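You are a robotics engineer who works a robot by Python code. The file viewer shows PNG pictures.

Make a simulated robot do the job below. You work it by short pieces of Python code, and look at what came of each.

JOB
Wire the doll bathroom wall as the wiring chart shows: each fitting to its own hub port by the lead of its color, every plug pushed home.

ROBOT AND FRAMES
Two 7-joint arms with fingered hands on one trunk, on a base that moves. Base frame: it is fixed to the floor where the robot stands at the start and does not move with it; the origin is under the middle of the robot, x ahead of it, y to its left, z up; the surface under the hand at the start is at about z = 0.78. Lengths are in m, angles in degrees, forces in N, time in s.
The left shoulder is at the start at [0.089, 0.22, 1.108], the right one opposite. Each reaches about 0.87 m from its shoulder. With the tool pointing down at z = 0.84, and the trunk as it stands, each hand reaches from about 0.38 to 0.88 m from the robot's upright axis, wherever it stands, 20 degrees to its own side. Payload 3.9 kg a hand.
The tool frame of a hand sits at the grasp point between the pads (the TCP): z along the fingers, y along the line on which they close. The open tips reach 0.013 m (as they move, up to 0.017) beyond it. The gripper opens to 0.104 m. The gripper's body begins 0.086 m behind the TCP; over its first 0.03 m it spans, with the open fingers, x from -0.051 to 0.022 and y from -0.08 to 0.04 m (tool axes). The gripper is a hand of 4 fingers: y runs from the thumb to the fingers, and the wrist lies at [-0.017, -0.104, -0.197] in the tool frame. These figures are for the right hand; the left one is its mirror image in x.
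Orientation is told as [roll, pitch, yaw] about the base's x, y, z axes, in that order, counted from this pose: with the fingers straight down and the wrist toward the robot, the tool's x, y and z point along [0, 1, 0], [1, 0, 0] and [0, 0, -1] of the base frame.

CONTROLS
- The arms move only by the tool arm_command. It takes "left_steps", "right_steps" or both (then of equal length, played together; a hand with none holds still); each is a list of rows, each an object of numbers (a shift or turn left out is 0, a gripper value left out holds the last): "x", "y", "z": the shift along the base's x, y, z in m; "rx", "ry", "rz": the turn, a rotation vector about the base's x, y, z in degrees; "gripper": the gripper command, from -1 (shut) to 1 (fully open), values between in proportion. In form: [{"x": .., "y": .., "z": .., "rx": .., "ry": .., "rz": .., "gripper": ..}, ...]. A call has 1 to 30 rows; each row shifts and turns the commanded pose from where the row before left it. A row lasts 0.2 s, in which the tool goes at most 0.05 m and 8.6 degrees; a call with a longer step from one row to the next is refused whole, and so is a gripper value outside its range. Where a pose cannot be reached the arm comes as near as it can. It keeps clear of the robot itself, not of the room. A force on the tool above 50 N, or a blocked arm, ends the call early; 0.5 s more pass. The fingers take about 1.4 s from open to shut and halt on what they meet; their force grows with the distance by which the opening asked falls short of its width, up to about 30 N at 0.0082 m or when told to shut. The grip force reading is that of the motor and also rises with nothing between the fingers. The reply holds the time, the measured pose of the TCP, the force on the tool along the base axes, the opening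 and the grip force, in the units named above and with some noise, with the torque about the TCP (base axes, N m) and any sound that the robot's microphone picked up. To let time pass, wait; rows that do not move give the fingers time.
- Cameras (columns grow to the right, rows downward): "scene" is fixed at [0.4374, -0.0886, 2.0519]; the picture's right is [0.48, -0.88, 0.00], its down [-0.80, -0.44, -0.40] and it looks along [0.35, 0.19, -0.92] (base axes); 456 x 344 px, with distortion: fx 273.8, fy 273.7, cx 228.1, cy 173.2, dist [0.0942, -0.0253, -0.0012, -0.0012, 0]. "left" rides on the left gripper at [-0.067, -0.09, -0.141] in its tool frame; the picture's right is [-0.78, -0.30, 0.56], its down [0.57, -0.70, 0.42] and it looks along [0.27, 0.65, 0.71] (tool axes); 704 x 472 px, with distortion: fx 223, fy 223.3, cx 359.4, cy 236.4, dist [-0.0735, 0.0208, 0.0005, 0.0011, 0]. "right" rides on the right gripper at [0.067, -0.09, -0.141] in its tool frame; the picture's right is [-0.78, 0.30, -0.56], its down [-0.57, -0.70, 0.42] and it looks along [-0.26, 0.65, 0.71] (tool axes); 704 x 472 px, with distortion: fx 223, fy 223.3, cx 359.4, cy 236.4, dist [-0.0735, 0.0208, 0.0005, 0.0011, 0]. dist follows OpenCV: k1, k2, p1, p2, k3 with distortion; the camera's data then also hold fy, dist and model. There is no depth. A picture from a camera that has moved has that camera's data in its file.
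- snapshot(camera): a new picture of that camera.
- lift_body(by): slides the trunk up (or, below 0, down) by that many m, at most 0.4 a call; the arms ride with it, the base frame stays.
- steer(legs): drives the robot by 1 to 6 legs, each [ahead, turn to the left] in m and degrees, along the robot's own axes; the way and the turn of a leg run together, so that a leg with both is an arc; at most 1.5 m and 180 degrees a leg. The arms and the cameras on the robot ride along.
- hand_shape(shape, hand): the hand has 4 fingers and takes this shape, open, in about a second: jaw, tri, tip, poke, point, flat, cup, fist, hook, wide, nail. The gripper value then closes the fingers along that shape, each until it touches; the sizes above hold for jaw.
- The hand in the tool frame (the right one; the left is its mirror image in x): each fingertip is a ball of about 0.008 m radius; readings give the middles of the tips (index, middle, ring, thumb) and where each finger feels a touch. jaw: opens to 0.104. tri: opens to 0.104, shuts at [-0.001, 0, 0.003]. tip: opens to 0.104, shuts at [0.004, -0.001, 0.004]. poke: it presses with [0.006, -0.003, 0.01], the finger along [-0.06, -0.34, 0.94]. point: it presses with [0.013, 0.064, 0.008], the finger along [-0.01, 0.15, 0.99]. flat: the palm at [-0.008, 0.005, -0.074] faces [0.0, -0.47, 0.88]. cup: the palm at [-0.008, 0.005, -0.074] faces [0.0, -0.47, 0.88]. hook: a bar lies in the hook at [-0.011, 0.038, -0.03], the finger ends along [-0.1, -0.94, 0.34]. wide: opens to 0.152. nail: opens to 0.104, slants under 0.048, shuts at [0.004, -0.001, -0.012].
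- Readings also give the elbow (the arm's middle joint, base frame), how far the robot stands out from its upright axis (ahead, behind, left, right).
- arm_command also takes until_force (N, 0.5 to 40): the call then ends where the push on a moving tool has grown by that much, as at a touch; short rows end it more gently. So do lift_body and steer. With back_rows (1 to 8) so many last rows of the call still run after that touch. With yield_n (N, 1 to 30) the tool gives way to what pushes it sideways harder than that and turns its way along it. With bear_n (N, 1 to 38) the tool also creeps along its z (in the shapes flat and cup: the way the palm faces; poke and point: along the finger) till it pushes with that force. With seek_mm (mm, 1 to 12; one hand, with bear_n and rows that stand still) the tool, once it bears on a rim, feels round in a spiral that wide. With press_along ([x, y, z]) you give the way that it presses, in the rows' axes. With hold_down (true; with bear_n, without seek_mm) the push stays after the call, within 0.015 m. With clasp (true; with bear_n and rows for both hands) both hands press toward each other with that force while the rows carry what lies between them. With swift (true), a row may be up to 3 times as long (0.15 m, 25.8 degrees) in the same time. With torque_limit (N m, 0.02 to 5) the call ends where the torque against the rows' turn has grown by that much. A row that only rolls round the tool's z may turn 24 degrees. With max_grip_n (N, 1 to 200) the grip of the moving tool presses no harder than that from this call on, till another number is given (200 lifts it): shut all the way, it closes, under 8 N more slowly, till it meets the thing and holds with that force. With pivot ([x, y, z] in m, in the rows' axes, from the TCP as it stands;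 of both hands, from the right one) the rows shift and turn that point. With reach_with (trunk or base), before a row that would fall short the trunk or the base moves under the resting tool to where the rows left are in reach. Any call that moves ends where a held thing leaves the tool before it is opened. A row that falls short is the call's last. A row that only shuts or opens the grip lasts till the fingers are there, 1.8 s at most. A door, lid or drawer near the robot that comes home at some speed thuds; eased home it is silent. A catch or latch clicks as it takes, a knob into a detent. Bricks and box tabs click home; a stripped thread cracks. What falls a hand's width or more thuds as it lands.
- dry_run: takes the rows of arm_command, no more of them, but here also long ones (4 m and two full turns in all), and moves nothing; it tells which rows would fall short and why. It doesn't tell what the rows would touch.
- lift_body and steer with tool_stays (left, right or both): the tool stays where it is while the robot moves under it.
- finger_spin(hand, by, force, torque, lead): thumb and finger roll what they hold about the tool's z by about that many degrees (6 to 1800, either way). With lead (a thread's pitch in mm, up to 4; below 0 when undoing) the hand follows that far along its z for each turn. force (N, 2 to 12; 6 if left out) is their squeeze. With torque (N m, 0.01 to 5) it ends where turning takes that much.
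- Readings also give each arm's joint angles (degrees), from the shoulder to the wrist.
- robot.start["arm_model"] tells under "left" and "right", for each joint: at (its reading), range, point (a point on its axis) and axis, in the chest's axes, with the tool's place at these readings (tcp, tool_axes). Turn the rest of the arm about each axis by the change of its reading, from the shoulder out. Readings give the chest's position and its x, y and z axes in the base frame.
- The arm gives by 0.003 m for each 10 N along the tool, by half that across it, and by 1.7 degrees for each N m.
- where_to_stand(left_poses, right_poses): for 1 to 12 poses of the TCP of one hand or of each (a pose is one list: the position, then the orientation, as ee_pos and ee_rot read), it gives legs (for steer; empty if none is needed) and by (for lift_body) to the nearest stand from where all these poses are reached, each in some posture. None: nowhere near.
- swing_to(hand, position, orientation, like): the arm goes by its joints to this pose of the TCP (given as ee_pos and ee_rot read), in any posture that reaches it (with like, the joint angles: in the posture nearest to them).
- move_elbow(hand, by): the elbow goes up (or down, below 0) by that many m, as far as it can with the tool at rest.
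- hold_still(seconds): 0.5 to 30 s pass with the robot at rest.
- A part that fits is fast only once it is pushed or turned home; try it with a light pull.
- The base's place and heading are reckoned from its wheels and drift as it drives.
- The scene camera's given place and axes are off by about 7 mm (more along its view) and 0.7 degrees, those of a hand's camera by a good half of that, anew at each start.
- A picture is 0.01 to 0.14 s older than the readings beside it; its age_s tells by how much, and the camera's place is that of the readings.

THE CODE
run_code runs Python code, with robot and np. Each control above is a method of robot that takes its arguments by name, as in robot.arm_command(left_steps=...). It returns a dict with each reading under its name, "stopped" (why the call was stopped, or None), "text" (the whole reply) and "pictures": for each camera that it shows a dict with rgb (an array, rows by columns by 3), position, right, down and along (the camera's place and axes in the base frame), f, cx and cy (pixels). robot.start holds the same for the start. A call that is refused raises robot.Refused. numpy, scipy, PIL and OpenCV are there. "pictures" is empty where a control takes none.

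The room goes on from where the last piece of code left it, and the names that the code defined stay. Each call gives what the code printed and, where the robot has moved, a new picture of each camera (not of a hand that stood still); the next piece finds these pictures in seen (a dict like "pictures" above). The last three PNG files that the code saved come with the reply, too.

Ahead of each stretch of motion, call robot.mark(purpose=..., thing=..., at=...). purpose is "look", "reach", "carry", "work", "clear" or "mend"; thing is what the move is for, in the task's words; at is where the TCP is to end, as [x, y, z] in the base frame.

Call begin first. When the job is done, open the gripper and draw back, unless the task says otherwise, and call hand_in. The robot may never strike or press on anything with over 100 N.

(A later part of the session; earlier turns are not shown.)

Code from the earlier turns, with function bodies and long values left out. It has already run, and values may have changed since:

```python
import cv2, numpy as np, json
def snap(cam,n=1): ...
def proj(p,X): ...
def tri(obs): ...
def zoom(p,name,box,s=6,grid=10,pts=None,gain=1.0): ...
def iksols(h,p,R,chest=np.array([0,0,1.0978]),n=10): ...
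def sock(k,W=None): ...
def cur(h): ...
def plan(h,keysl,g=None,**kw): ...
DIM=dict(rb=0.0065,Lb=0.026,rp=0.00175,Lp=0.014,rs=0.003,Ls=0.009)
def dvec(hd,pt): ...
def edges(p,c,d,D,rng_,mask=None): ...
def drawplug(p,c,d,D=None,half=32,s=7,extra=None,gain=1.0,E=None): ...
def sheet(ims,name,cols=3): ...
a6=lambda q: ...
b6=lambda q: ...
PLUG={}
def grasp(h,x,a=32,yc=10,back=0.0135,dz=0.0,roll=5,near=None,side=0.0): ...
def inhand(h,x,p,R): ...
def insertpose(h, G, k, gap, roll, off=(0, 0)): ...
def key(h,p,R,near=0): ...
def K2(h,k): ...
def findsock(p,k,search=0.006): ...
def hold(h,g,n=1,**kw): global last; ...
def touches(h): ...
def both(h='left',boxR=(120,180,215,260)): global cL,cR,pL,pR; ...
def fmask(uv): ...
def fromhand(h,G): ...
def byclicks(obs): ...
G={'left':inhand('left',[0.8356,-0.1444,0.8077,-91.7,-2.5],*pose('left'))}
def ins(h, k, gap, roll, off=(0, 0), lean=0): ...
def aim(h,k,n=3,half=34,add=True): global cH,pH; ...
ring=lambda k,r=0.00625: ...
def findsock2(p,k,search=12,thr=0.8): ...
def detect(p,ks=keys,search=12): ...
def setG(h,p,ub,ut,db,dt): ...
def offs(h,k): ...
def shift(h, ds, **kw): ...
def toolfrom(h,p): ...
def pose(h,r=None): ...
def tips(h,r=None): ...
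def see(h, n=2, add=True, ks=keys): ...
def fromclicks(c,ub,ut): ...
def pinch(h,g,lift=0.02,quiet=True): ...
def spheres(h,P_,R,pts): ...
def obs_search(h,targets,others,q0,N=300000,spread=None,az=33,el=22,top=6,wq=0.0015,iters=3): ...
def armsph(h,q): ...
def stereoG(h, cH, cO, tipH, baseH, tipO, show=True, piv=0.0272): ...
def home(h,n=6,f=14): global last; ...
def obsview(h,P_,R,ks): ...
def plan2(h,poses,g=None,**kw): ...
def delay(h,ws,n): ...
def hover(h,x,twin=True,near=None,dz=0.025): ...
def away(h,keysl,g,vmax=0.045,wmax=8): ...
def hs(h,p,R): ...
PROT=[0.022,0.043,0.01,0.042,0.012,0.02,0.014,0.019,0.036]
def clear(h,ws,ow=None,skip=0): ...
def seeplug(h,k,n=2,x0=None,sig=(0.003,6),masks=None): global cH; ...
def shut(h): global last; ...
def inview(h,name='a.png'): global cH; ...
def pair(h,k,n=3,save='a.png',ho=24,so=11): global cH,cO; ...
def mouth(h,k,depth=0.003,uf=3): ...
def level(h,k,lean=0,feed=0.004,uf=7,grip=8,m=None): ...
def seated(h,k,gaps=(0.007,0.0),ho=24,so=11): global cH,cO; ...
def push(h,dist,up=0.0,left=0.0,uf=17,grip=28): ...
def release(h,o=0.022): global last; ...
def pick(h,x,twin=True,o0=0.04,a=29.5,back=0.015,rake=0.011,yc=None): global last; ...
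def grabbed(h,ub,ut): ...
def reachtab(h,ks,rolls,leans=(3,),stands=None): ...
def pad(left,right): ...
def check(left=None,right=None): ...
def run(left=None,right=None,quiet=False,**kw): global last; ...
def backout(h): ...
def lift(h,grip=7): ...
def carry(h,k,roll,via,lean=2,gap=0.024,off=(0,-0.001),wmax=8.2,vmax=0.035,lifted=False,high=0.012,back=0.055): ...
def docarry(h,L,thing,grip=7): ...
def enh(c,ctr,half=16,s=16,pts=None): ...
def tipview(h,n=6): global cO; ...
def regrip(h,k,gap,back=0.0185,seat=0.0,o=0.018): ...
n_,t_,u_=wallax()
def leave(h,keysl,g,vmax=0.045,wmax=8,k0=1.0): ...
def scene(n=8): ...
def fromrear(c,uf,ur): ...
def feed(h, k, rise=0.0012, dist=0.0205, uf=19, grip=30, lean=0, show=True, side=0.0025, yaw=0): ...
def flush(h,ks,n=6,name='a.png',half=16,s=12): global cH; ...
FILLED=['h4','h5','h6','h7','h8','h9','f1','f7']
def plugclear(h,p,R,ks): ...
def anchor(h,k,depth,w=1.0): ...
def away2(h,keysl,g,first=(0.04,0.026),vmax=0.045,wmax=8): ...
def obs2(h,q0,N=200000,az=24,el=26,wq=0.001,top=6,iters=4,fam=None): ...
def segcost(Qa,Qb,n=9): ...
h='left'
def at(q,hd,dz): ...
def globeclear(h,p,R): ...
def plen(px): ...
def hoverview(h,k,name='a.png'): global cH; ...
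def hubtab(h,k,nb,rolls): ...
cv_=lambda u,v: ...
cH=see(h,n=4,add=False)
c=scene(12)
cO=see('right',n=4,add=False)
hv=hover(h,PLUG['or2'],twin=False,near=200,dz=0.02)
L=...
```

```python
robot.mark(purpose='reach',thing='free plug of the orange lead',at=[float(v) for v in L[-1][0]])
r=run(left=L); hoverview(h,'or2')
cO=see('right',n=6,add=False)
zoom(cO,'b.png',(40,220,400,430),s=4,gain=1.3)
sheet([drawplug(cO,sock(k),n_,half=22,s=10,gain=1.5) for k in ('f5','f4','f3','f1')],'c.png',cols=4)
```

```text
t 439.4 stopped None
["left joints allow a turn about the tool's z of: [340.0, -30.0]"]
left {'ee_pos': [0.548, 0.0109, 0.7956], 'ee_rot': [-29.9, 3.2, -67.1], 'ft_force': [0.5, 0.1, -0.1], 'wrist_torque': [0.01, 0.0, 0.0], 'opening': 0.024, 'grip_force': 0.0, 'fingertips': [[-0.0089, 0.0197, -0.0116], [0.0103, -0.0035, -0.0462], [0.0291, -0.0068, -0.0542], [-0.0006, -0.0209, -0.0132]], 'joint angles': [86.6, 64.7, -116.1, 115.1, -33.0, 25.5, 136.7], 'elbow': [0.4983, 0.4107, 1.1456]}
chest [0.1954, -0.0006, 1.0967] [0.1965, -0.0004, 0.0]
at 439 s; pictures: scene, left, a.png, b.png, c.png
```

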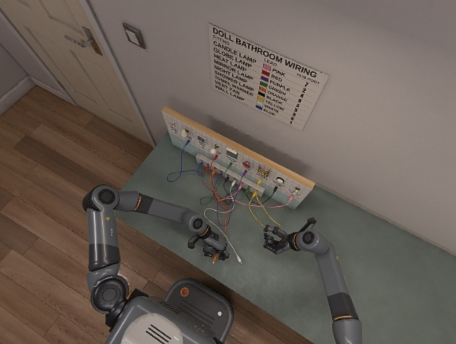

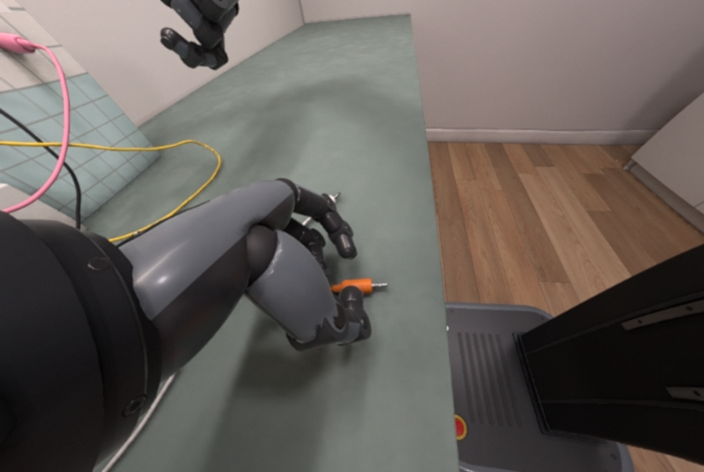

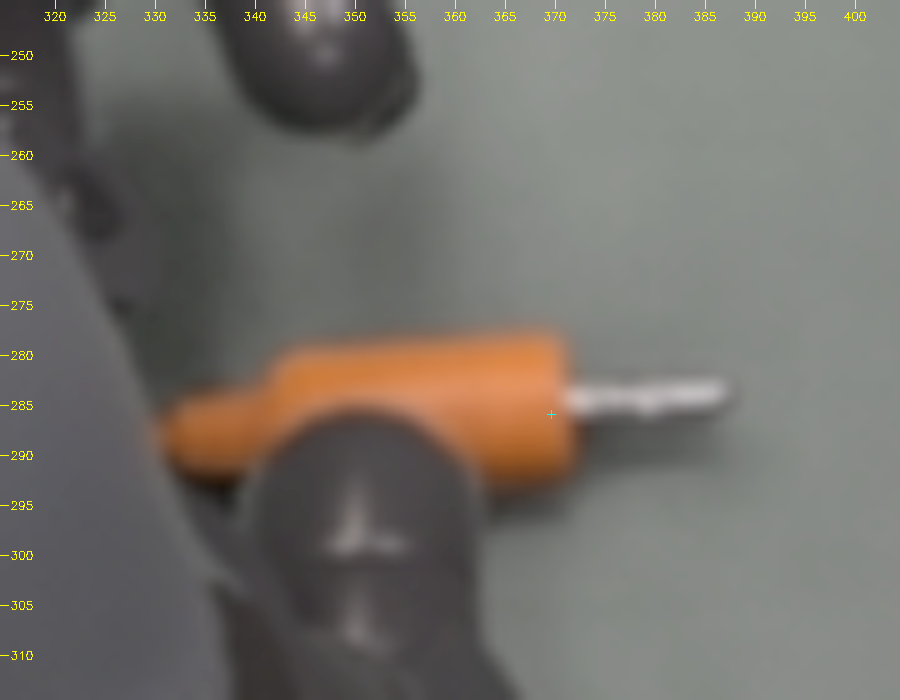

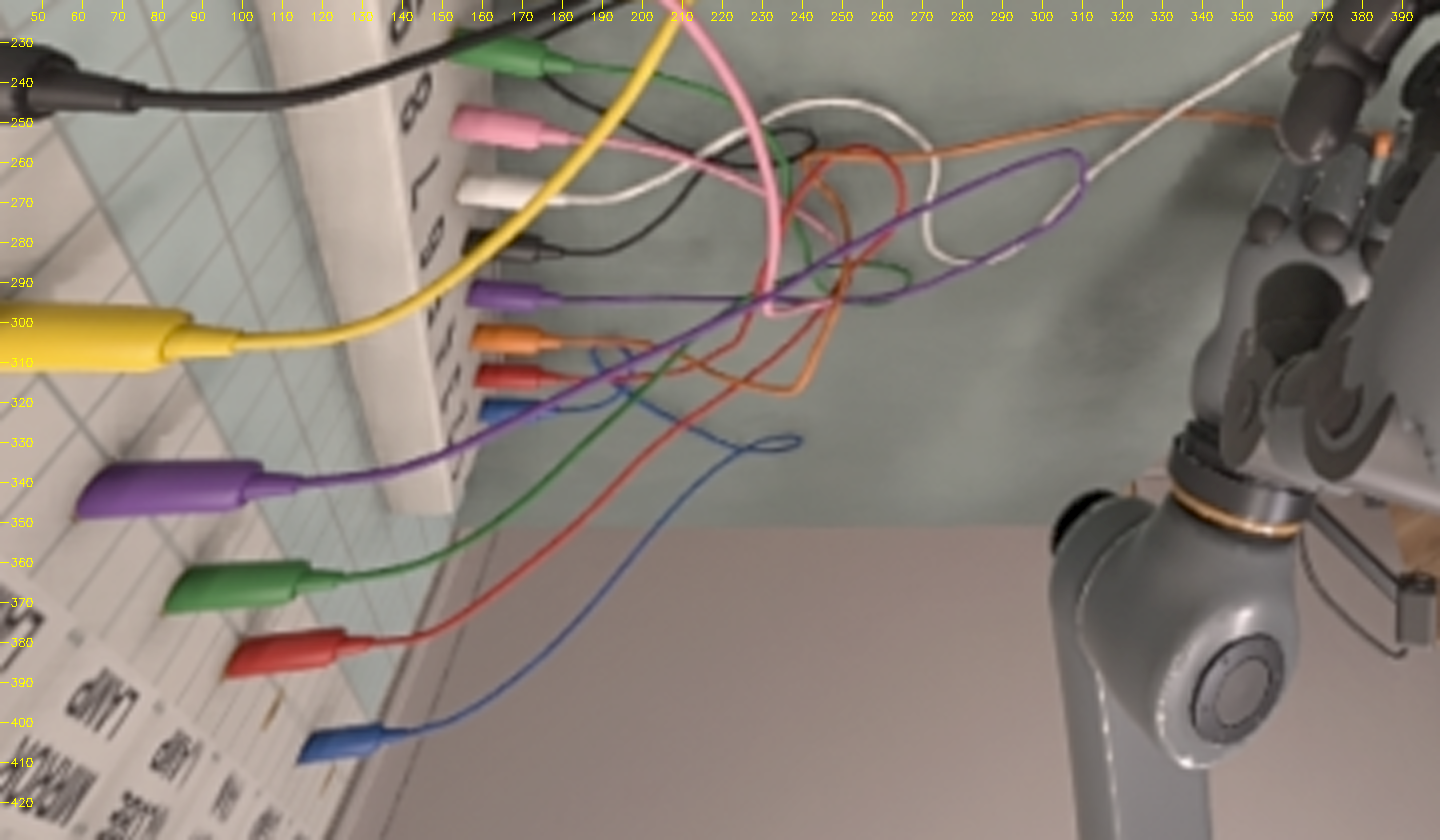

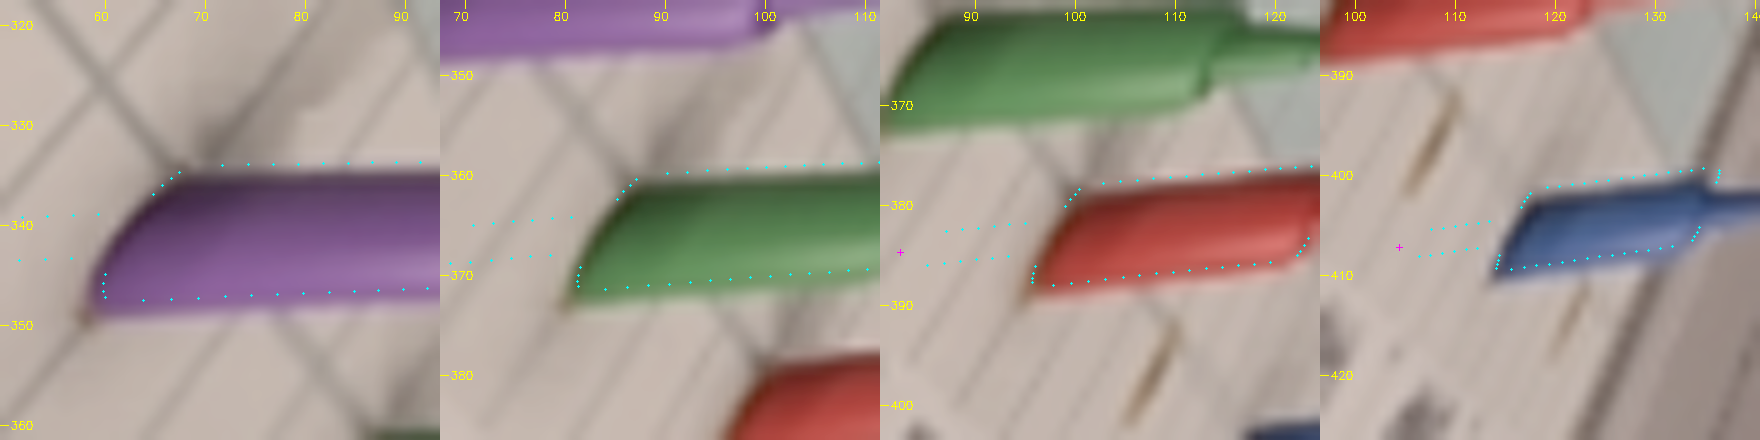

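```python
x=fromclicks(cH,(371.3,285.2),(387.5,284.2));print(x.round(4))
if pick(h,x,twin=False,back=0.0165): shut(h)
inview(h)
```

```text
[ 5.337000e-01  1.030000e-02  7.862000e-01 -1.729778e+02  0.000000e+00]
None 0.0246
tips [[0.5528, -0.0096, 0.7901], [0.5478, 0.0315, 0.7894]]
touch 3 [0.5495 0.029  0.7807]
tips [[0.5526, -0.0098, 0.7902], [0.5476, 0.0314, 0.7897]]
touch 3 [0.5499 0.0284 0.78  ]
t 442.8 stopped None
["left joints allow a turn about the tool's z of: [340.0, -40.0]"]
left {'ee_pos': [0.5485, 0.0105, 0.7764], 'ee_rot': [-29.1, 2.9, -71.9], 'ft_force': [-0.2, 0.0, 1.0], 'wrist_torque': [0.0, 0.01, -0.01], 'opening': 0.0077, 'grip_force': 5.2, 'fingertips': [[-0.0079, 0.0068, -0.0132], [0.0108, -0.0039, -0.0482], [0.0298, -0.007, -0.056], [-0.0003, -0.0152, -0.0141]], 'touch': [[-0.0051, 0.0018, -0.0109], None, None, [0.0009, -0.0089, -0.01]], 'joint angles': [83.4, 61.3, -114.7, 110.8, -32.8, 28.3, 131.4], 'elbow': [0.5114, 0.4047, 1.1284]}
chest [0.1952, -0.0005, 1.0967] [0.1965, -0.0004, 0.0]
tips [[0.5504, 0.0032, 0.7914], [0.5502, 0.0264, 0.7896]]
touch 0 [0.5501 0.0085 0.7883]
touch 3 [0.5512 0.0203 0.7851]
at 443 s; pictures: scene, left, a.png
```

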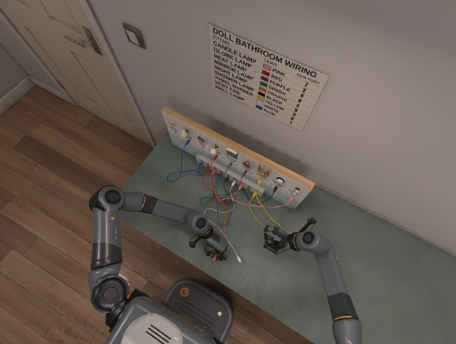

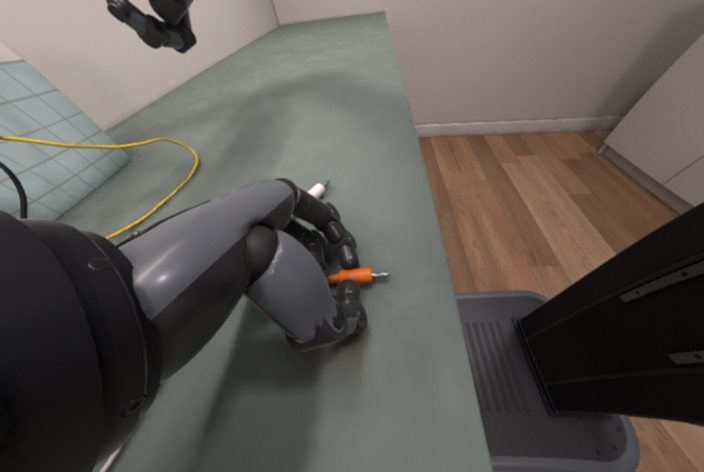

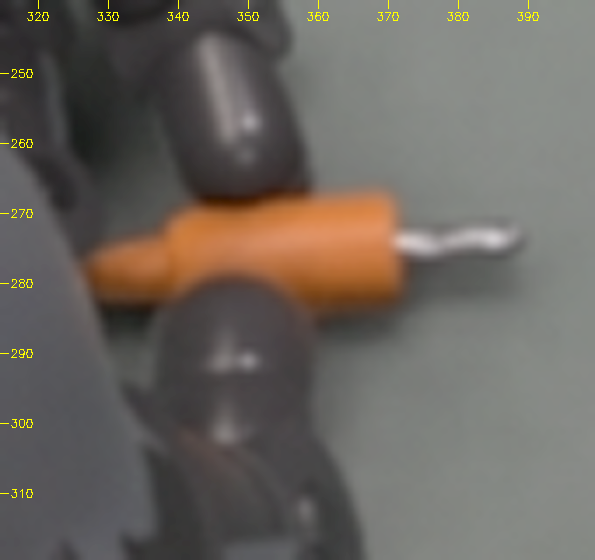

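```python
grabbed(h,(371.3,274.6),(389.4,273.5))
L=carry(h,'f0',6,[((0.555,0.13,0.845),170,29,-3),((0.60,0.29,0.865),135,29,-3),((0.675,0.42,0.885),100,29,-4),((0.755,0.48,0.905),62,30,-5)],lean=4,off=(0,-0.003),high=0.002,back=0.045,vmax=0.04)
B=np.array([0.77,0.12,0.82])
for i,(p,R,g) in enumerate(L): print(i,p.round(3), np.round(key(h,p,R,90)[1:],0),plugclear(h,p,R,['f1']),round(np.linalg.norm(p-B),3))
for ln in (4,6,8):
  for ro in (0,6,12):
    p,R=ins(h,'f0',-0.002,ro,lean=ln);p=p+[0,0,0.004];print(ln,ro,plugclear(h,p,R,['f1']),end=' ');clear(h,[(p,R)])
print(PROT)
```

```text
a_eff 29.9 skew 16.7 [-0.0166 -0.0069 -0.0022]
27 every row is in reach
left clearance wall/lamps/table/other [0.024 0.022 0.052 0.173] at rows [26 26  3  3]
left clearance wall/lamps/table/other [-0.002 -0.004  0.138  0.41 ] at rows [0 0 0 0]
lens at home [0.928 0.372 1.084]
0 [0.55  0.011 0.784] [198.  29.  -3.] {'f1': 291} 0.248
1 [0.55  0.011 0.793] [198.  29.  -3.] {'f1': 292} 0.247
2 [0.55  0.013 0.812] [198.  29.  -3.] {'f1': 292} 0.245
3 [0.551 0.046 0.829] [190.  29.  -3.] {'f1': 269} 0.231
4 [0.553 0.08  0.836] [182.  29.  -3.] {'f1': 246} 0.221
5 [0.557 0.115 0.842] [174.  29.  -3.] {'f1': 223} 0.215
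6 [0.563 0.15  0.847] [166.  29.  -3.] {'f1': 202} 0.211
7 [0.571 0.186 0.852] [158.  29.  -3.] {'f1': 182} 0.212
8 [0.581 0.223 0.857] [150.  29.  -3.] {'f1': 163} 0.218
9 [0.593 0.258 0.861] [142.  29.  -3.] {'f1': 148} 0.229
10 [0.606 0.292 0.866] [134.  29.  -3.] {'f1': 135} 0.242
11 [0.621 0.325 0.87 ] [125.  29.  -3.] {'f1': 124} 0.258
12 [0.638 0.355 0.875] [117.  29.  -4.] {'f1': 116} 0.275
13 [0.655 0.383 0.88 ] [109.  29.  -4.] {'f1': 111} 0.293
14 [0.672 0.407 0.884] [101.  29.  -4.] {'f1': 109} 0.31
15 [0.689 0.427 0.888] [93. 29. -4.] {'f1': 110} 0.324
16 [0.706 0.443 0.893] [85. 29. -4.] {'f1': 112} 0.337
17 [0.723 0.456 0.897] [77. 30. -5.] {'f1': 115} 0.347
18 [0.74  0.464 0.901] [69. 30. -5.] {'f1': 109} 0.355
19 [0.757 0.468 0.904] [61. 30. -5.] {'f1': 100} 0.359
20 [0.774 0.469 0.907] [53. 30. -5.] {'f1': 90} 0.36
21 [0.792 0.467 0.909] [45. 31. -6.] {'f1': 81} 0.359
22 [0.809 0.463 0.912] [37. 31. -6.] {'f1': 71} 0.357
23 [0.827 0.457 0.914] [29. 31. -6.] {'f1': 57} 0.354
24 [0.849 0.451 0.915] [21. 32. -7.] {'f1': 42} 0.354
25 [0.883 0.446 0.916] [14. 32. -7.] {'f1': 23} 0.358
26 [0.902 0.446 0.915] [14. 32. -7.] {'f1': 21} 0.364
4 0 {'f1': 18} left clearance wall/lamps/table/other [-0.003 -0.004  0.143  0.393] at rows [0 0 0 0]
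4 6 {'f1': 20} left clearance wall/lamps/table/other [-0.002 -0.004  0.142  0.411] at rows [0 0 0 0]
4 12 {'f1': 23} left clearance wall/lamps/table/other [-0.002 -0.002  0.14   0.43 ] at rows [0 0 0 0]
6 0 {'f1': 18} left clearance wall/lamps/table/other [-0.003 -0.001  0.141  0.391] at rows [0 0 0 0]
6 6 {'f1': 20} left clearance wall/lamps/table/other [-0.002 -0.     0.139  0.409] at rows [0 0 0 0]
6 12 {'f1': 23} left clearance wall/lamps/table/other [-0.002  0.002  0.138  0.428] at rows [0 0 0 0]
8 0 {'f1': 17} left clearance wall/lamps/table/other [-0.003  0.002  0.138  0.389] at rows [0 0 0 0]
8 6 {'f1': 20} left clearance wall/lamps/table/other [-0.002  0.003  0.136  0.407] at rows [0 0 0 0]
8 12 {'f1': 22} left clearance wall/lamps/table/other [-0.001  0.005  0.135  0.426] at rows [0 0 0 0]
[0.022, 0.043, 0.01, 0.042, 0.012, 0.02, 0.014, 0.019, 0.036]
at 443 s; pictures: scene
```

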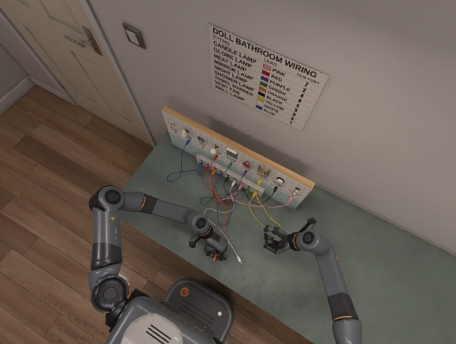

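```python
L=carry(h,'f0',10,[((0.545,0.13,0.845),170,29,-3),((0.595,0.29,0.865),135,29,-3),((0.675,0.425,0.885),100,29,-4),((0.755,0.49,0.905),62,30,-6)],lean=6,off=(0,-0.003),high=0.002,back=0.045,vmax=0.04)
print([round(np.linalg.norm(p-B),3) for p,R,g in L])
robot.mark(purpose='carry',thing='orange lead plug to the night light socket',at=[float(v) for v in L[-1][0]])
r=run(left=L[:14],max_grip_n=8);touches(h)
inview(h)
c=scene(10);zoom(c,'b.png',(160,140,280,275),s=8,gain=1.3)
cO=see('right',n=4,add=False);zoom(cO,'c.png',(130,200,410,400),s=5,gain=1.3)
```

```text
27 every row is in reach
left clearance wall/lamps/table/other [0.024 0.021 0.052 0.174] at rows [26 26  3  3]
left clearance wall/lamps/table/other [-0.002  0.001  0.134  0.421] at rows [0 0 0 0]
lens at home [0.923 0.383 1.087]
[np.float64(0.248), np.float64(0.247), np.float64(0.245), np.float64(0.234), np.float64(0.227), np.float64(0.222), np.float64(0.219), np.float64(0.22), np.float64(0.224), np.float64(0.234), np.float64(0.246), np.float64(0.262), np.float64(0.279), np.float64(0.298), np.float64(0.315), np.float64(0.331), np.float64(0.344), np.float64(0.355), np.float64(0.363), np.float64(0.366), np.float64(0.367), np.float64(0.365), np.float64(0.361), np.float64(0.357), np.float64(0.354), np.float64(0.357), np.float64(0.363)]
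t 446.1 stopped None
["left joints allow a turn about the tool's z of: [220.0, -120.0]"]
left {'ee_pos': [0.6529, 0.3863, 0.8795], 'ee_rot': [-29.1, 3.7, -160.6], 'ft_force': [1.2, -0.5, -0.3], 'wrist_torque': [0.01, -0.01, -0.03], 'opening': 0.0037, 'grip_force': 3.9, 'fingertips': [[-0.0071, 0.007, -0.0124], [0.0114, -0.0018, -0.0568], [0.0303, -0.0053, -0.0644], [0.0004, -0.0148, -0.0136]], 'touch': [[-0.0046, 0.0018, -0.0068], None, None, [-0.0027, -0.0096, -0.0083]], 'joint angles': [95.0, 70.2, -115.8, 75.6, -64.9, 107.3, 43.7], 'elbow': [0.4825, 0.4201, 1.1876]}
chest [0.1956, 0.0004, 1.0959] [0.1965, -0.0004, 0.0]
tips [[0.6454, 0.3838, 0.8933], [0.6684, 0.3844, 0.8921]]
touch 0 [0.6505 0.3862 0.8875]
touch 3 [0.662  0.3877 0.8887]
at 446 s; pictures: scene, left, a.png, b.png, c.png
```

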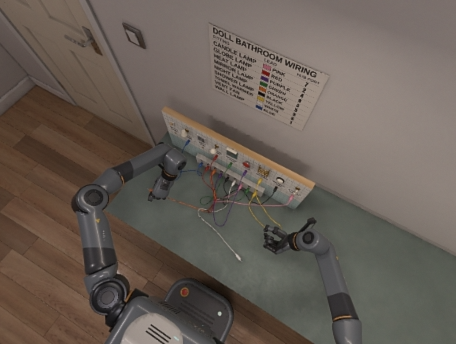

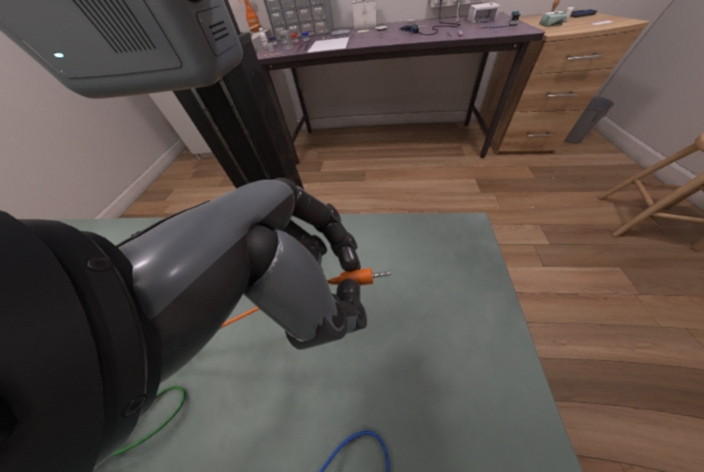

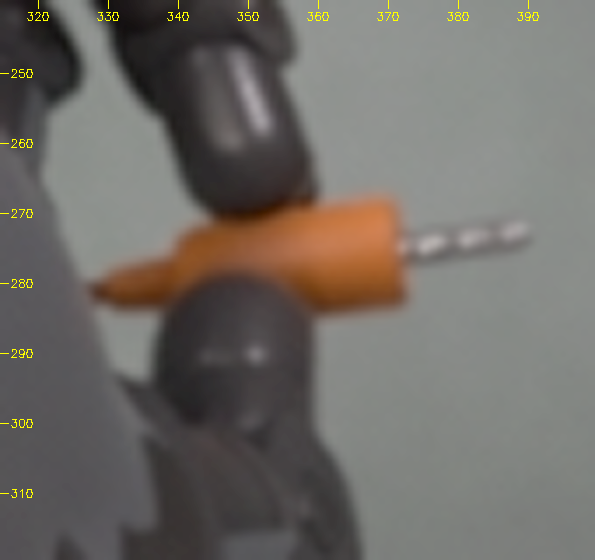

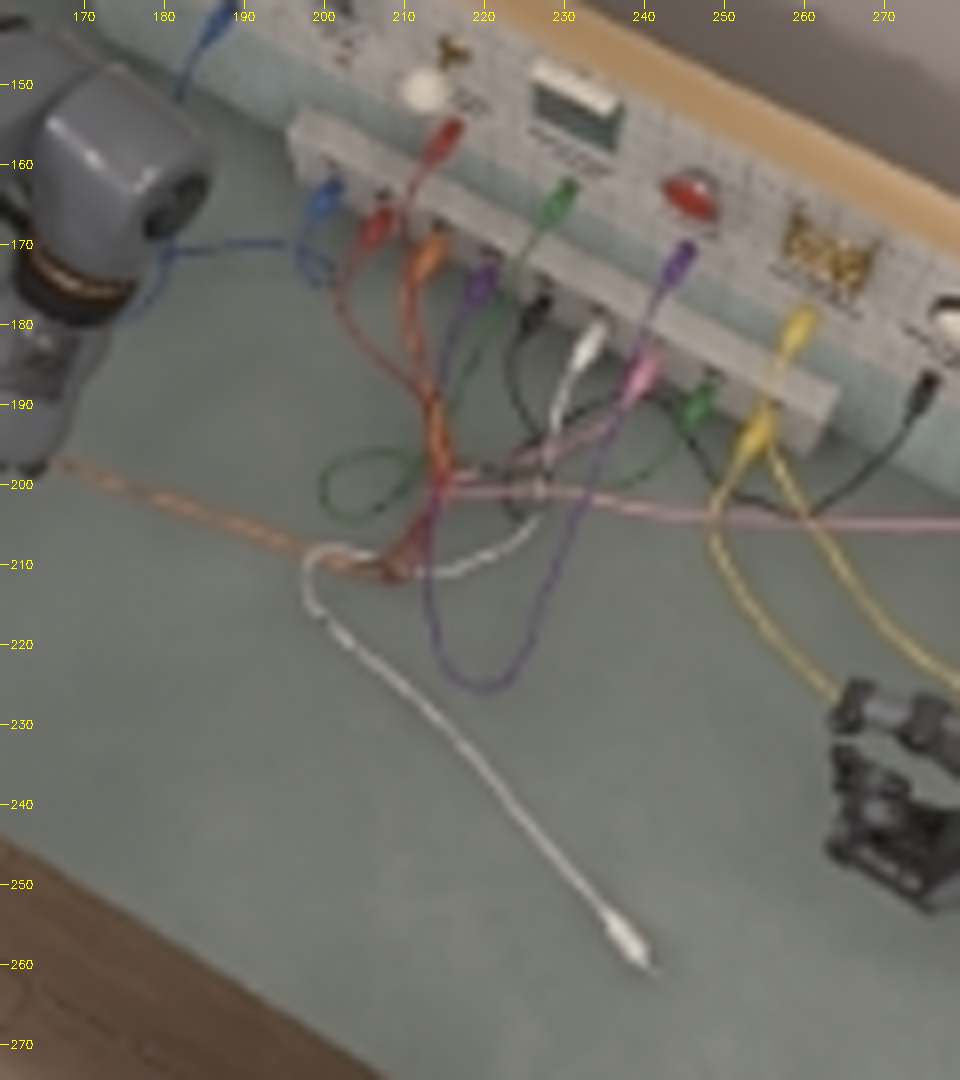

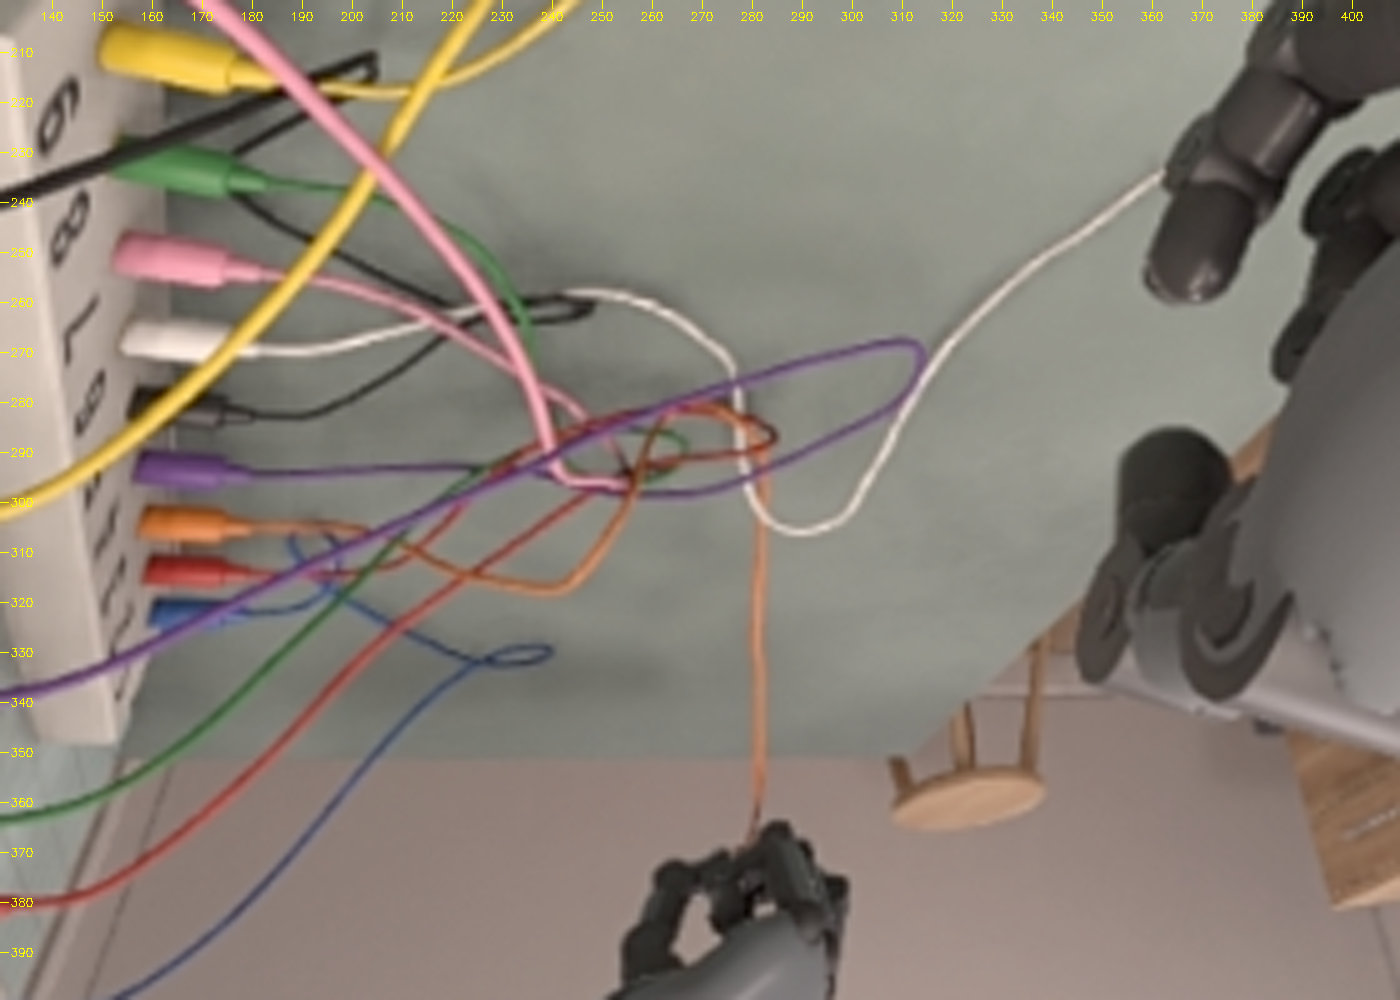

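```python
print(robot.hold_still if False else '')
r=run(left=L[14:20],max_grip_n=10,until_force=2.5);touches(h)
inview(h)
c=scene(10);zoom(c,'b.png',(160,140,280,275),s=8,gain=1.3)
cO=see('right',n=4,add=False);zoom(cO,'c.png',(130,200,410,400),s=5,gain=1.3)
```

```text
t 452.4 stopped None
["left joints allow a turn about the tool's z of: [150.0, -170.0]"]
left {'ee_pos': [0.7586, 0.4757, 0.9052], 'ee_rot': [-30.4, 6.7, 150.4], 'ft_force': [0.4, 0.3, -0.5], 'wrist_torque': [0.01, -0.01, 0.0], 'opening': 0.0043, 'grip_force': 4.8, 'fingertips': [[-0.0071, 0.007, -0.0124], [0.0112, -0.0035, -0.0554], [0.0299, -0.0047, -0.0621], [0.0004, -0.0148, -0.0136]], 'touch': [[-0.0051, 0.0018, -0.0064], None, None, [-0.0016, -0.0084, -0.0095]], 'joint angles': [102.9, 71.6, -119.7, 74.3, -93.1, 94.4, -2.2], 'elbow': [0.4733, 0.4182, 1.213]}
chest [0.1955, 0.0002, 1.0955] [0.1965, -0.0004, 0.0]
tips [[0.751, 0.4798, 0.9186], [0.7666, 0.4628, 0.9184]]
touch 0 [0.7568 0.4781 0.913 ]
touch 3 [0.7632 0.4691 0.9151]
at 453 s; pictures: scene, left, a.png, b.png, c.png
```

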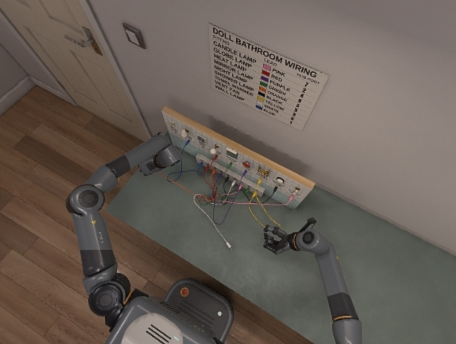

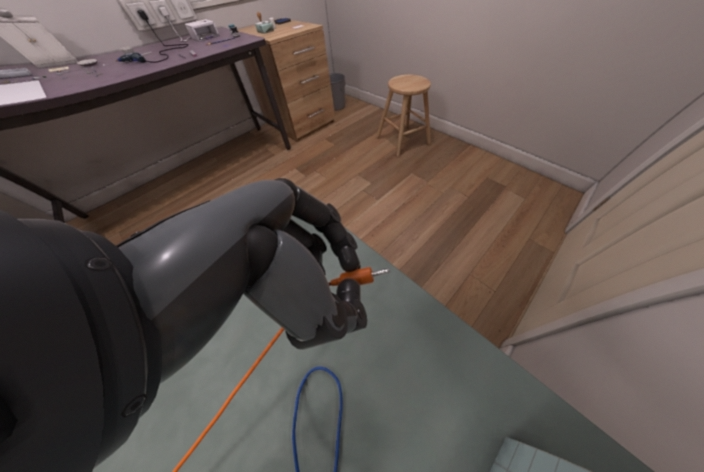

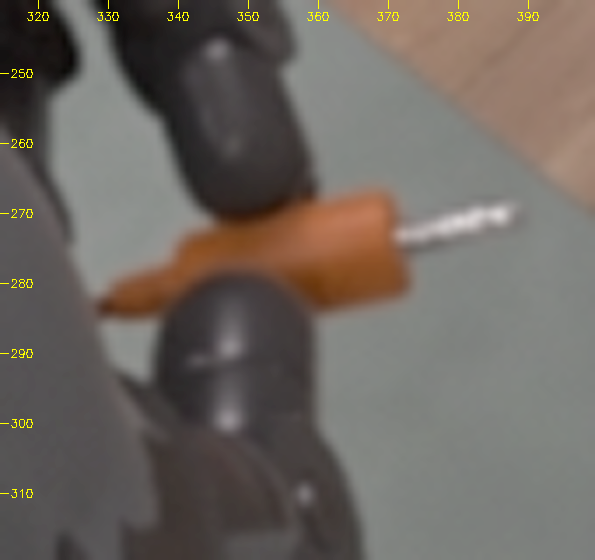

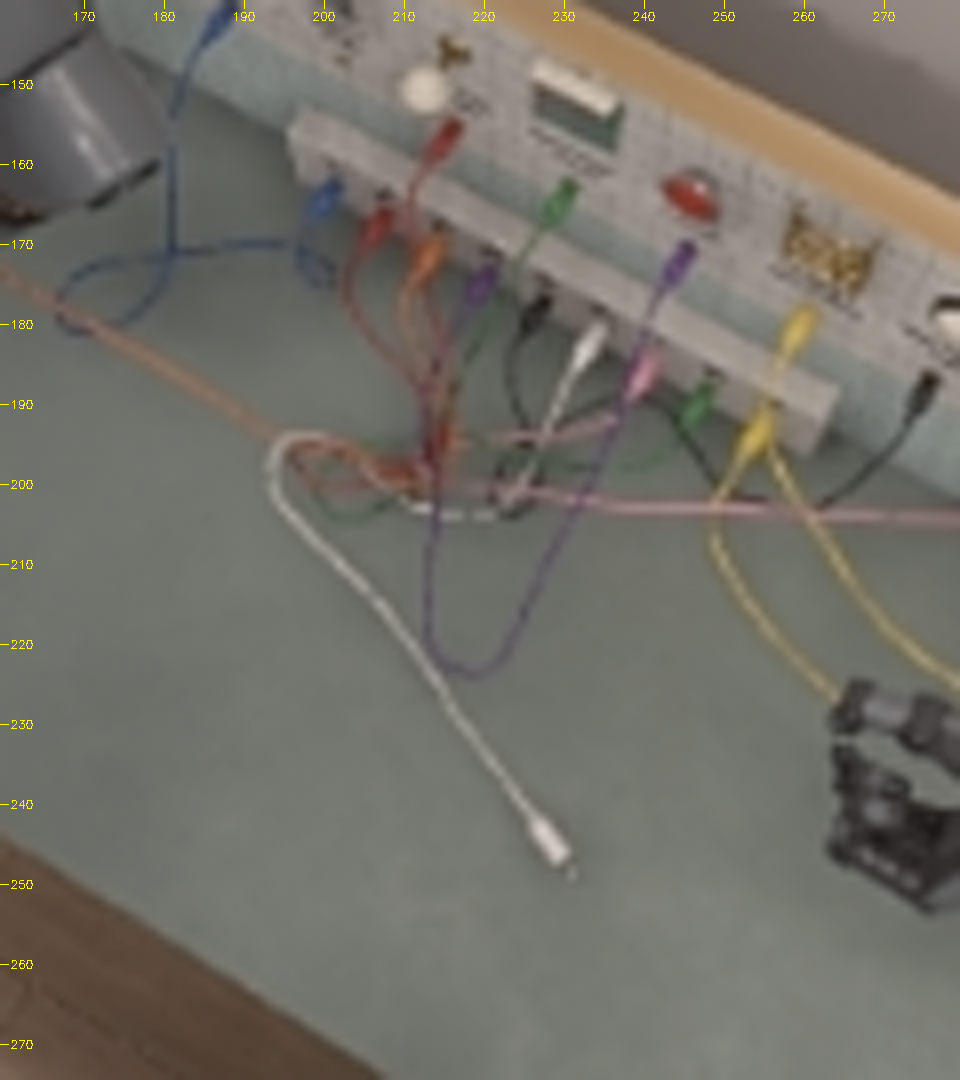

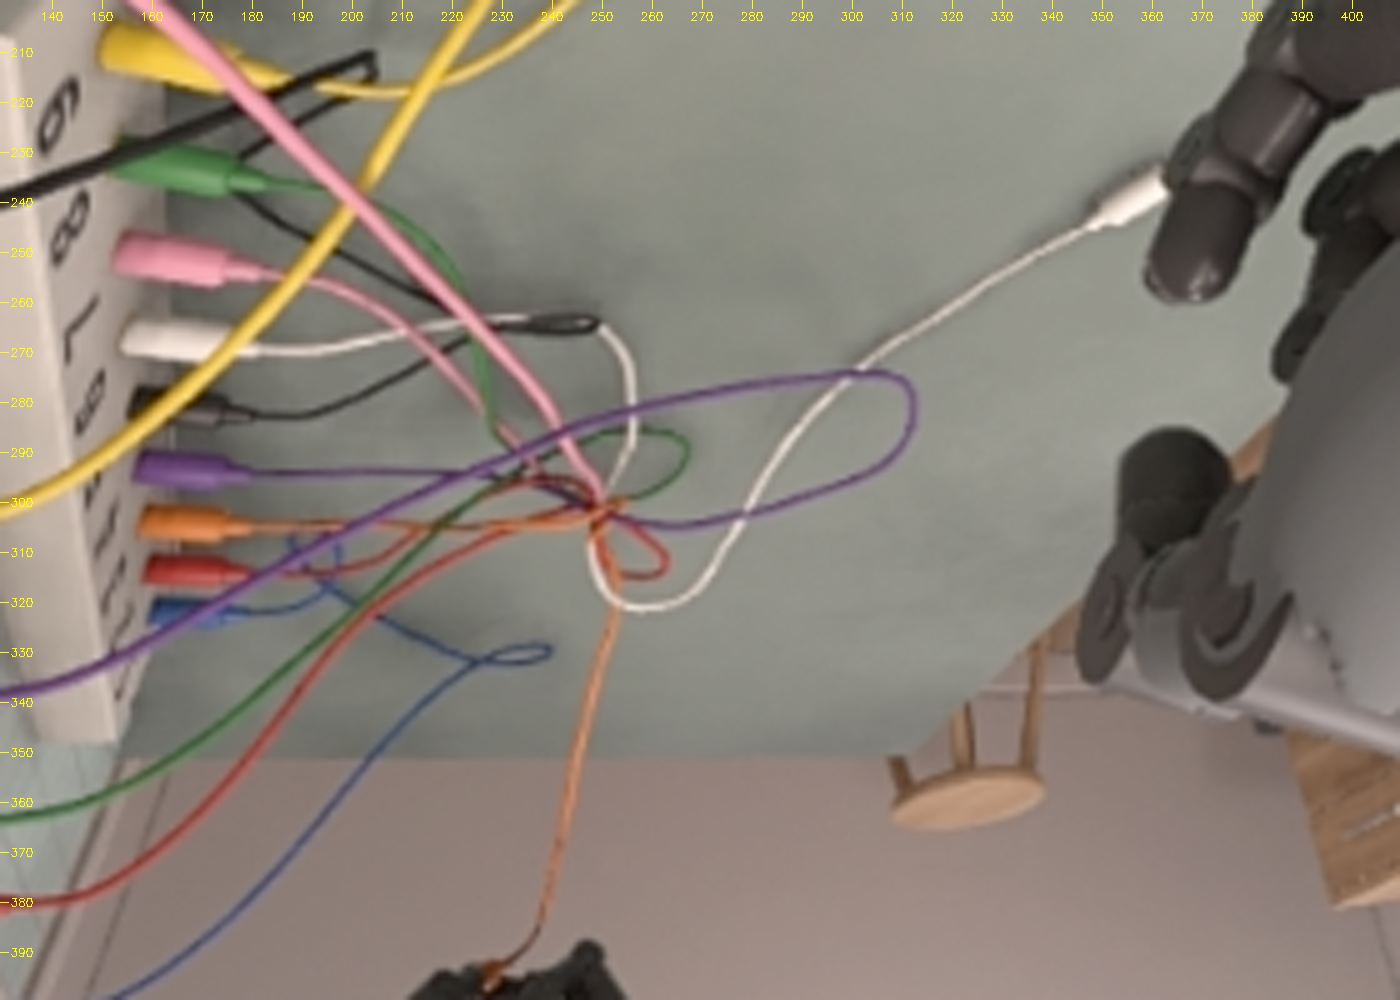

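```python
K,e=tri([(cO,(249.5,301)),(c,(214.5,197.5))]);print(K.round(3),e)
ex=lambda k:sock(k)-0.037*n_
p,R=pose(h);hand=p+R@(G[h][0]-G[h][1]*0.037)
D=lambda a,b:np.linalg.norm(a-b)
Lp=D(K,ex('f8'))+D(K,ex('h7'));Lo=D(K,ex('h3'))+D(K,hand);print('pink',Lp,'orange',Lo)
from scipy.optimize import minimize
for nm,tgt in (('now',hand),('pre',ex('f0')-0.024*n_),('home',ex('f0')),('pre+bend',ex('f0')-0.04*n_)):
  for extra in (0,0.02):
    s=minimize(lambda k:D(k,ex('h3'))+D(k,tgt),K,constraints=[dict(type='ineq',fun=lambda k:Lp+extra-D(k,ex('f8'))-D(k,ex('h7')))]);print(nm,extra,s.x.round(3),round(s.fun,3),'with knot fixed',round(D(K,ex('h3'))+D(K,tgt),3))
```

```text
[0.769 0.139 0.838] [array([-2.2,  0.7]), array([-0.2,  0.8])]
pink 0.4606355860534145 orange 0.46161264090475806
now 0 [0.859 0.172 0.831] 0.371 with knot fixed 0.462
now 0.02 [0.86  0.182 0.829] 0.353 with knot fixed 0.462
pre 0 [0.871 0.172 0.833] 0.338 with knot fixed 0.468
pre 0.02 [0.871 0.183 0.831] 0.319 with knot fixed 0.468
home 0 [0.874 0.172 0.833] 0.339 with knot fixed 0.476
home 0.02 [0.873 0.183 0.831] 0.32 with knot fixed 0.476
pre+bend 0 [0.87  0.172 0.833] 0.339 with knot fixed 0.464
pre+bend 0.02 [0.87  0.183 0.831] 0.32 with knot fixed 0.464
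at 453 s; pictures: none, as the robot has not moved
```

```python
cH=see(h,n=3,add=False)
x=fromhand(h,G[h]);tip=x[:3]+dvec(x[3],x[4])*DIM['Lp']+[0,0,0.002]
stereoG(h,cH,cO,(389.8,269.6),(372.2,273.9),proj(cO,tip)[0],show=False)
p,R=ins(h,'f0',0.026,10,off=(0,-0.001),lean=8);kp=key(h,p,R,10);print(kp)
L=plan(h,[(kp[0]-0.045*n_+0.006*t_,kp[1]+6,kp[2],kp[3]),kp],vmax=0.03,wmax=8)
L=[(p,R,-1) for p,R,_ in L];print(len(L),check(left=L));clear(h,L)
for p,R,g in L: print(p.round(3), np.round(key(h,p,R,90)[1:],0),plugclear(h,p,R,['f1']))
p,R=ins(h,'f0',-0.002,10,lean=10);clear(h,[(p+[0,0,0.005],R)]);print(plugclear(h,p,R,['f1']))
```

```text
resid [array([0.7, 0.7]), array([0.3, 0.1])] pinch to tip 0.0307 a_eff 23.4 skew 8.7
(array([0.90021663, 0.44685962, 0.91570876]), np.float64(5.286817076478776), np.float64(29.95899652956713), np.float64(-11.011026535430872))
9 every row is in reach
left clearance wall/lamps/table/other [0.032 0.022 0.126 0.397] at rows [8 8 0 1]
[0.766 0.476 0.905] [57. 30. -7.] {'f1': 100}
[0.78  0.472 0.907] [49. 30. -8.] {'f1': 91}
[0.795 0.469 0.908] [42. 30. -8.] {'f1': 83}
[0.809 0.465 0.91 ] [35. 30. -9.] {'f1': 75}
[0.824 0.462 0.912] [ 27.  30. -10.] {'f1': 64}
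[0.84  0.458 0.914] [ 20.  30. -10.] {'f1': 54}
[0.86  0.454 0.915] [ 13.  30. -11.] {'f1': 42}
[0.887 0.449 0.916] [  7.  30. -11.] {'f1': 28}
[0.9   0.447 0.916] [  5.  30. -11.] {'f1': 25}
left clearance wall/lamps/table/other [0.004 0.01  0.138 0.437] at rows [0 0 0 0]
{'f1': 22}
at 453 s; pictures: scene
```

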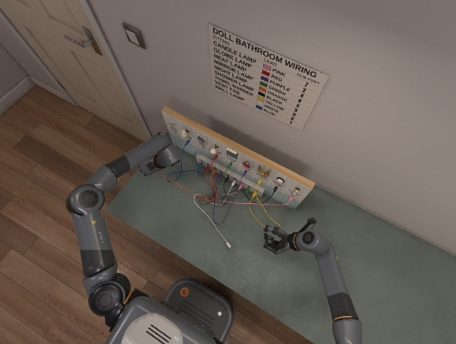

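```python
r=run(left=L,max_grip_n=10);touches(h)
pair(h,'f0'); tipview(h)
```

```text
t 454.9 stopped None
["left joints allow a turn about the tool's z of: [180.0, -60.0]"]
left {'ee_pos': [0.9012, 0.4453, 0.9171], 'ee_rot': [-30.2, 10.9, 95.2], 'ft_force': [0.0, 0.6, -0.4], 'wrist_torque': [-0.01, -0.01, -0.01], 'opening': 0.0042, 'grip_force': 4.6, 'fingertips': [[-0.0071, 0.007, -0.0124], [0.0107, -0.0022, -0.057], [0.0297, -0.0051, -0.0649], [-0.0008, -0.0138, -0.0131]], 'touch': [[-0.0037, 0.0017, -0.0056], None, None, [-0.0026, -0.0079, -0.0084]], 'joint angles': [98.9, 71.8, -112.3, 66.9, -99.2, 60.9, -51.4], 'elbow': [0.4743, 0.4185, 1.2031]}
chest [0.1954, 0.0003, 1.0956] [0.1965, -0.0004, 0.0]
tips [[0.9002, 0.4548, 0.9298], [0.8964, 0.4335, 0.9312]]
touch 0 [0.9013 0.4483 0.9234]
touch 3 [0.8998 0.439  0.927 ]
left sockets {'f0': np.float64(0.1)} shift mm [ 2.2  0.3 -0.2]
tip minus socket (in, left, up) mm [-10.5  -1.8   0.4] heading-wall -0.1 pitch 8.2
predicted own base/tip [[371.7, 274.0], [389.8, 269.6]] other tip [[129.7 412.2]]
at 455 s; pictures: scene, left, a.png, b.png
```

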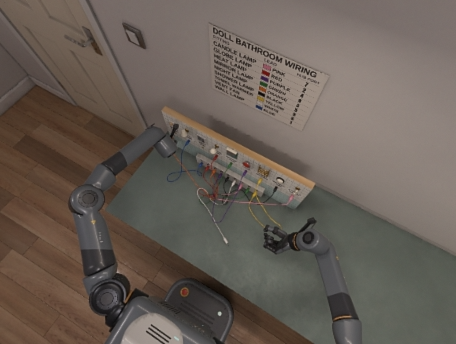

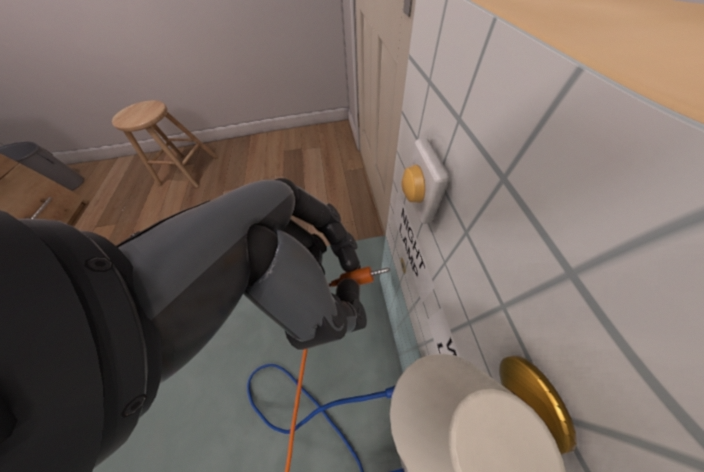

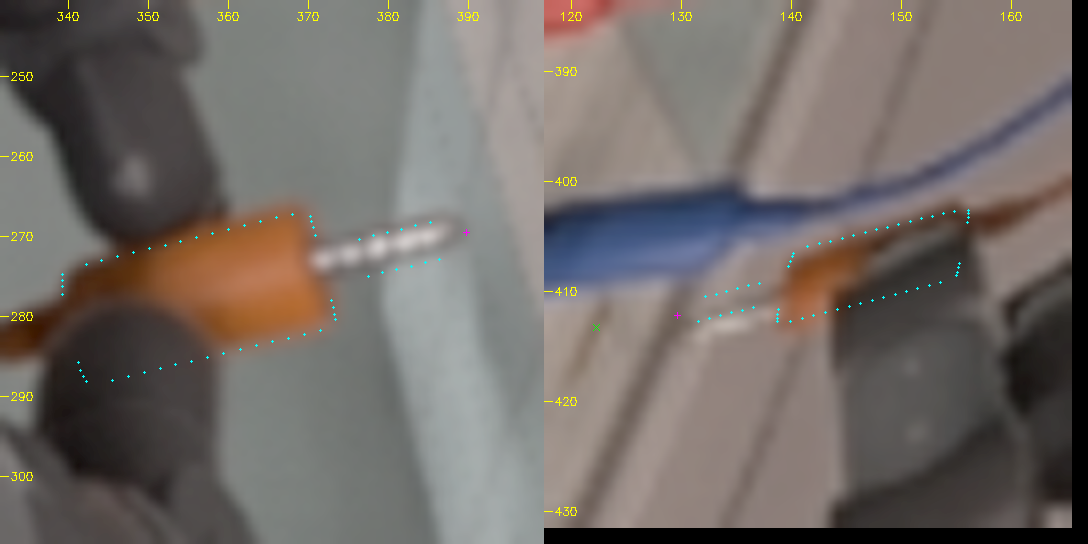

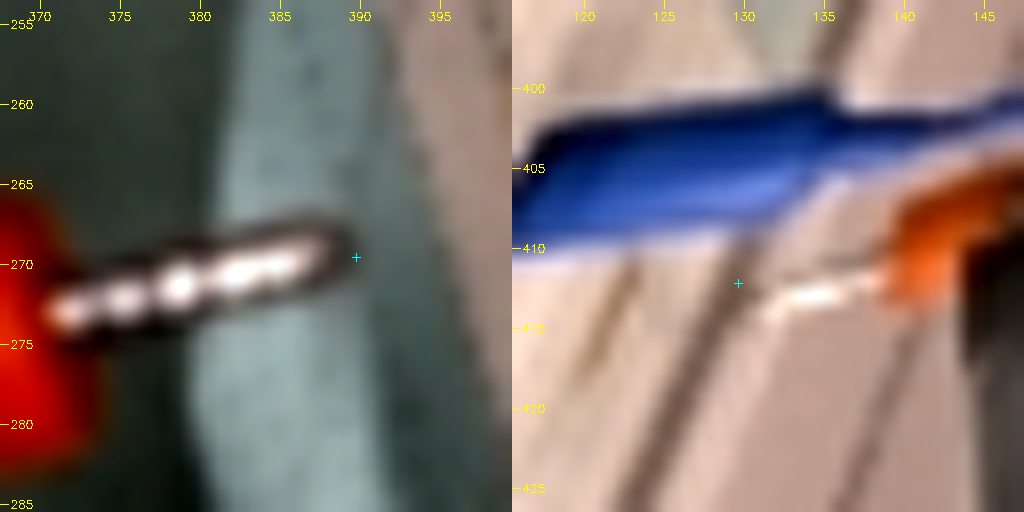

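```python
cO=see('right',n=20,add=False)
zoom(cO,'a.png',(114,402,146,424),s=36,grid=2,gain=1.0,pts=[proj(cO,sock('f0'))[0]])
img=cO['rgb'].astype(float);yl=(img[...,0]-img[...,2])[408:421,117:127];print(np.round(yl-np.median(yl)).astype(int))
print(proj(cO,[sock('f0'),sock('f0')+[0,0,0.001],sock('f0')-0.001*n_,sock('f0')+0.001*t_,sock('f2')]).round(2))
yl=(img[...,0]-img[...,2])[389:405,102:114];w=np.clip(yl-np.median(yl)-3,0,None);yy,xx=np.mgrid[389:405,102:114];print('f2 obs',(w*xx).sum()/w.sum(),(w*yy).sum()/w.sum())
```

```text
[[-78 -83 -85 -86 -87 -86 -84 -80 -77 -74]
 [-75 -76 -74 -73 -72 -68 -63 -58 -53 -49]
 [-55 -53 -50 -46 -43 -38 -32 -28 -25 -22]
 [-28 -25 -21 -18 -15 -11  -7  -7  -7  -6]
 [ -7  -6  -5  -3  -1   3   3   0  -2  -1]
 [  0   0   1   2   5   6   5   1  -1  -1]
 [  2   1   1   4   7   7   4   0  -1  -1]
 [  1   2   2   4   7   5   3   0  -1  -1]
 [  1   1   3   6   7   5   2  -1  -1  -2]
 [  1   1   3   6   6   4   1   0  -1  -2]
 [  1   2   3   4   4   2   0   1   0  -3]
 [  1   1   2   2   1   1   0   0  -2  -4]
 [  0   0   0   1   0   0   0  -1  -3  -5]]
[[122.27 413.25]
 [121.96 413.92]
 [123.01 413.13]
 [122.34 413.34]
 [108.77 395.75]]
f2 obs 106.15384615384616 392.5571095571096
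at 455 s; pictures: a.png
```

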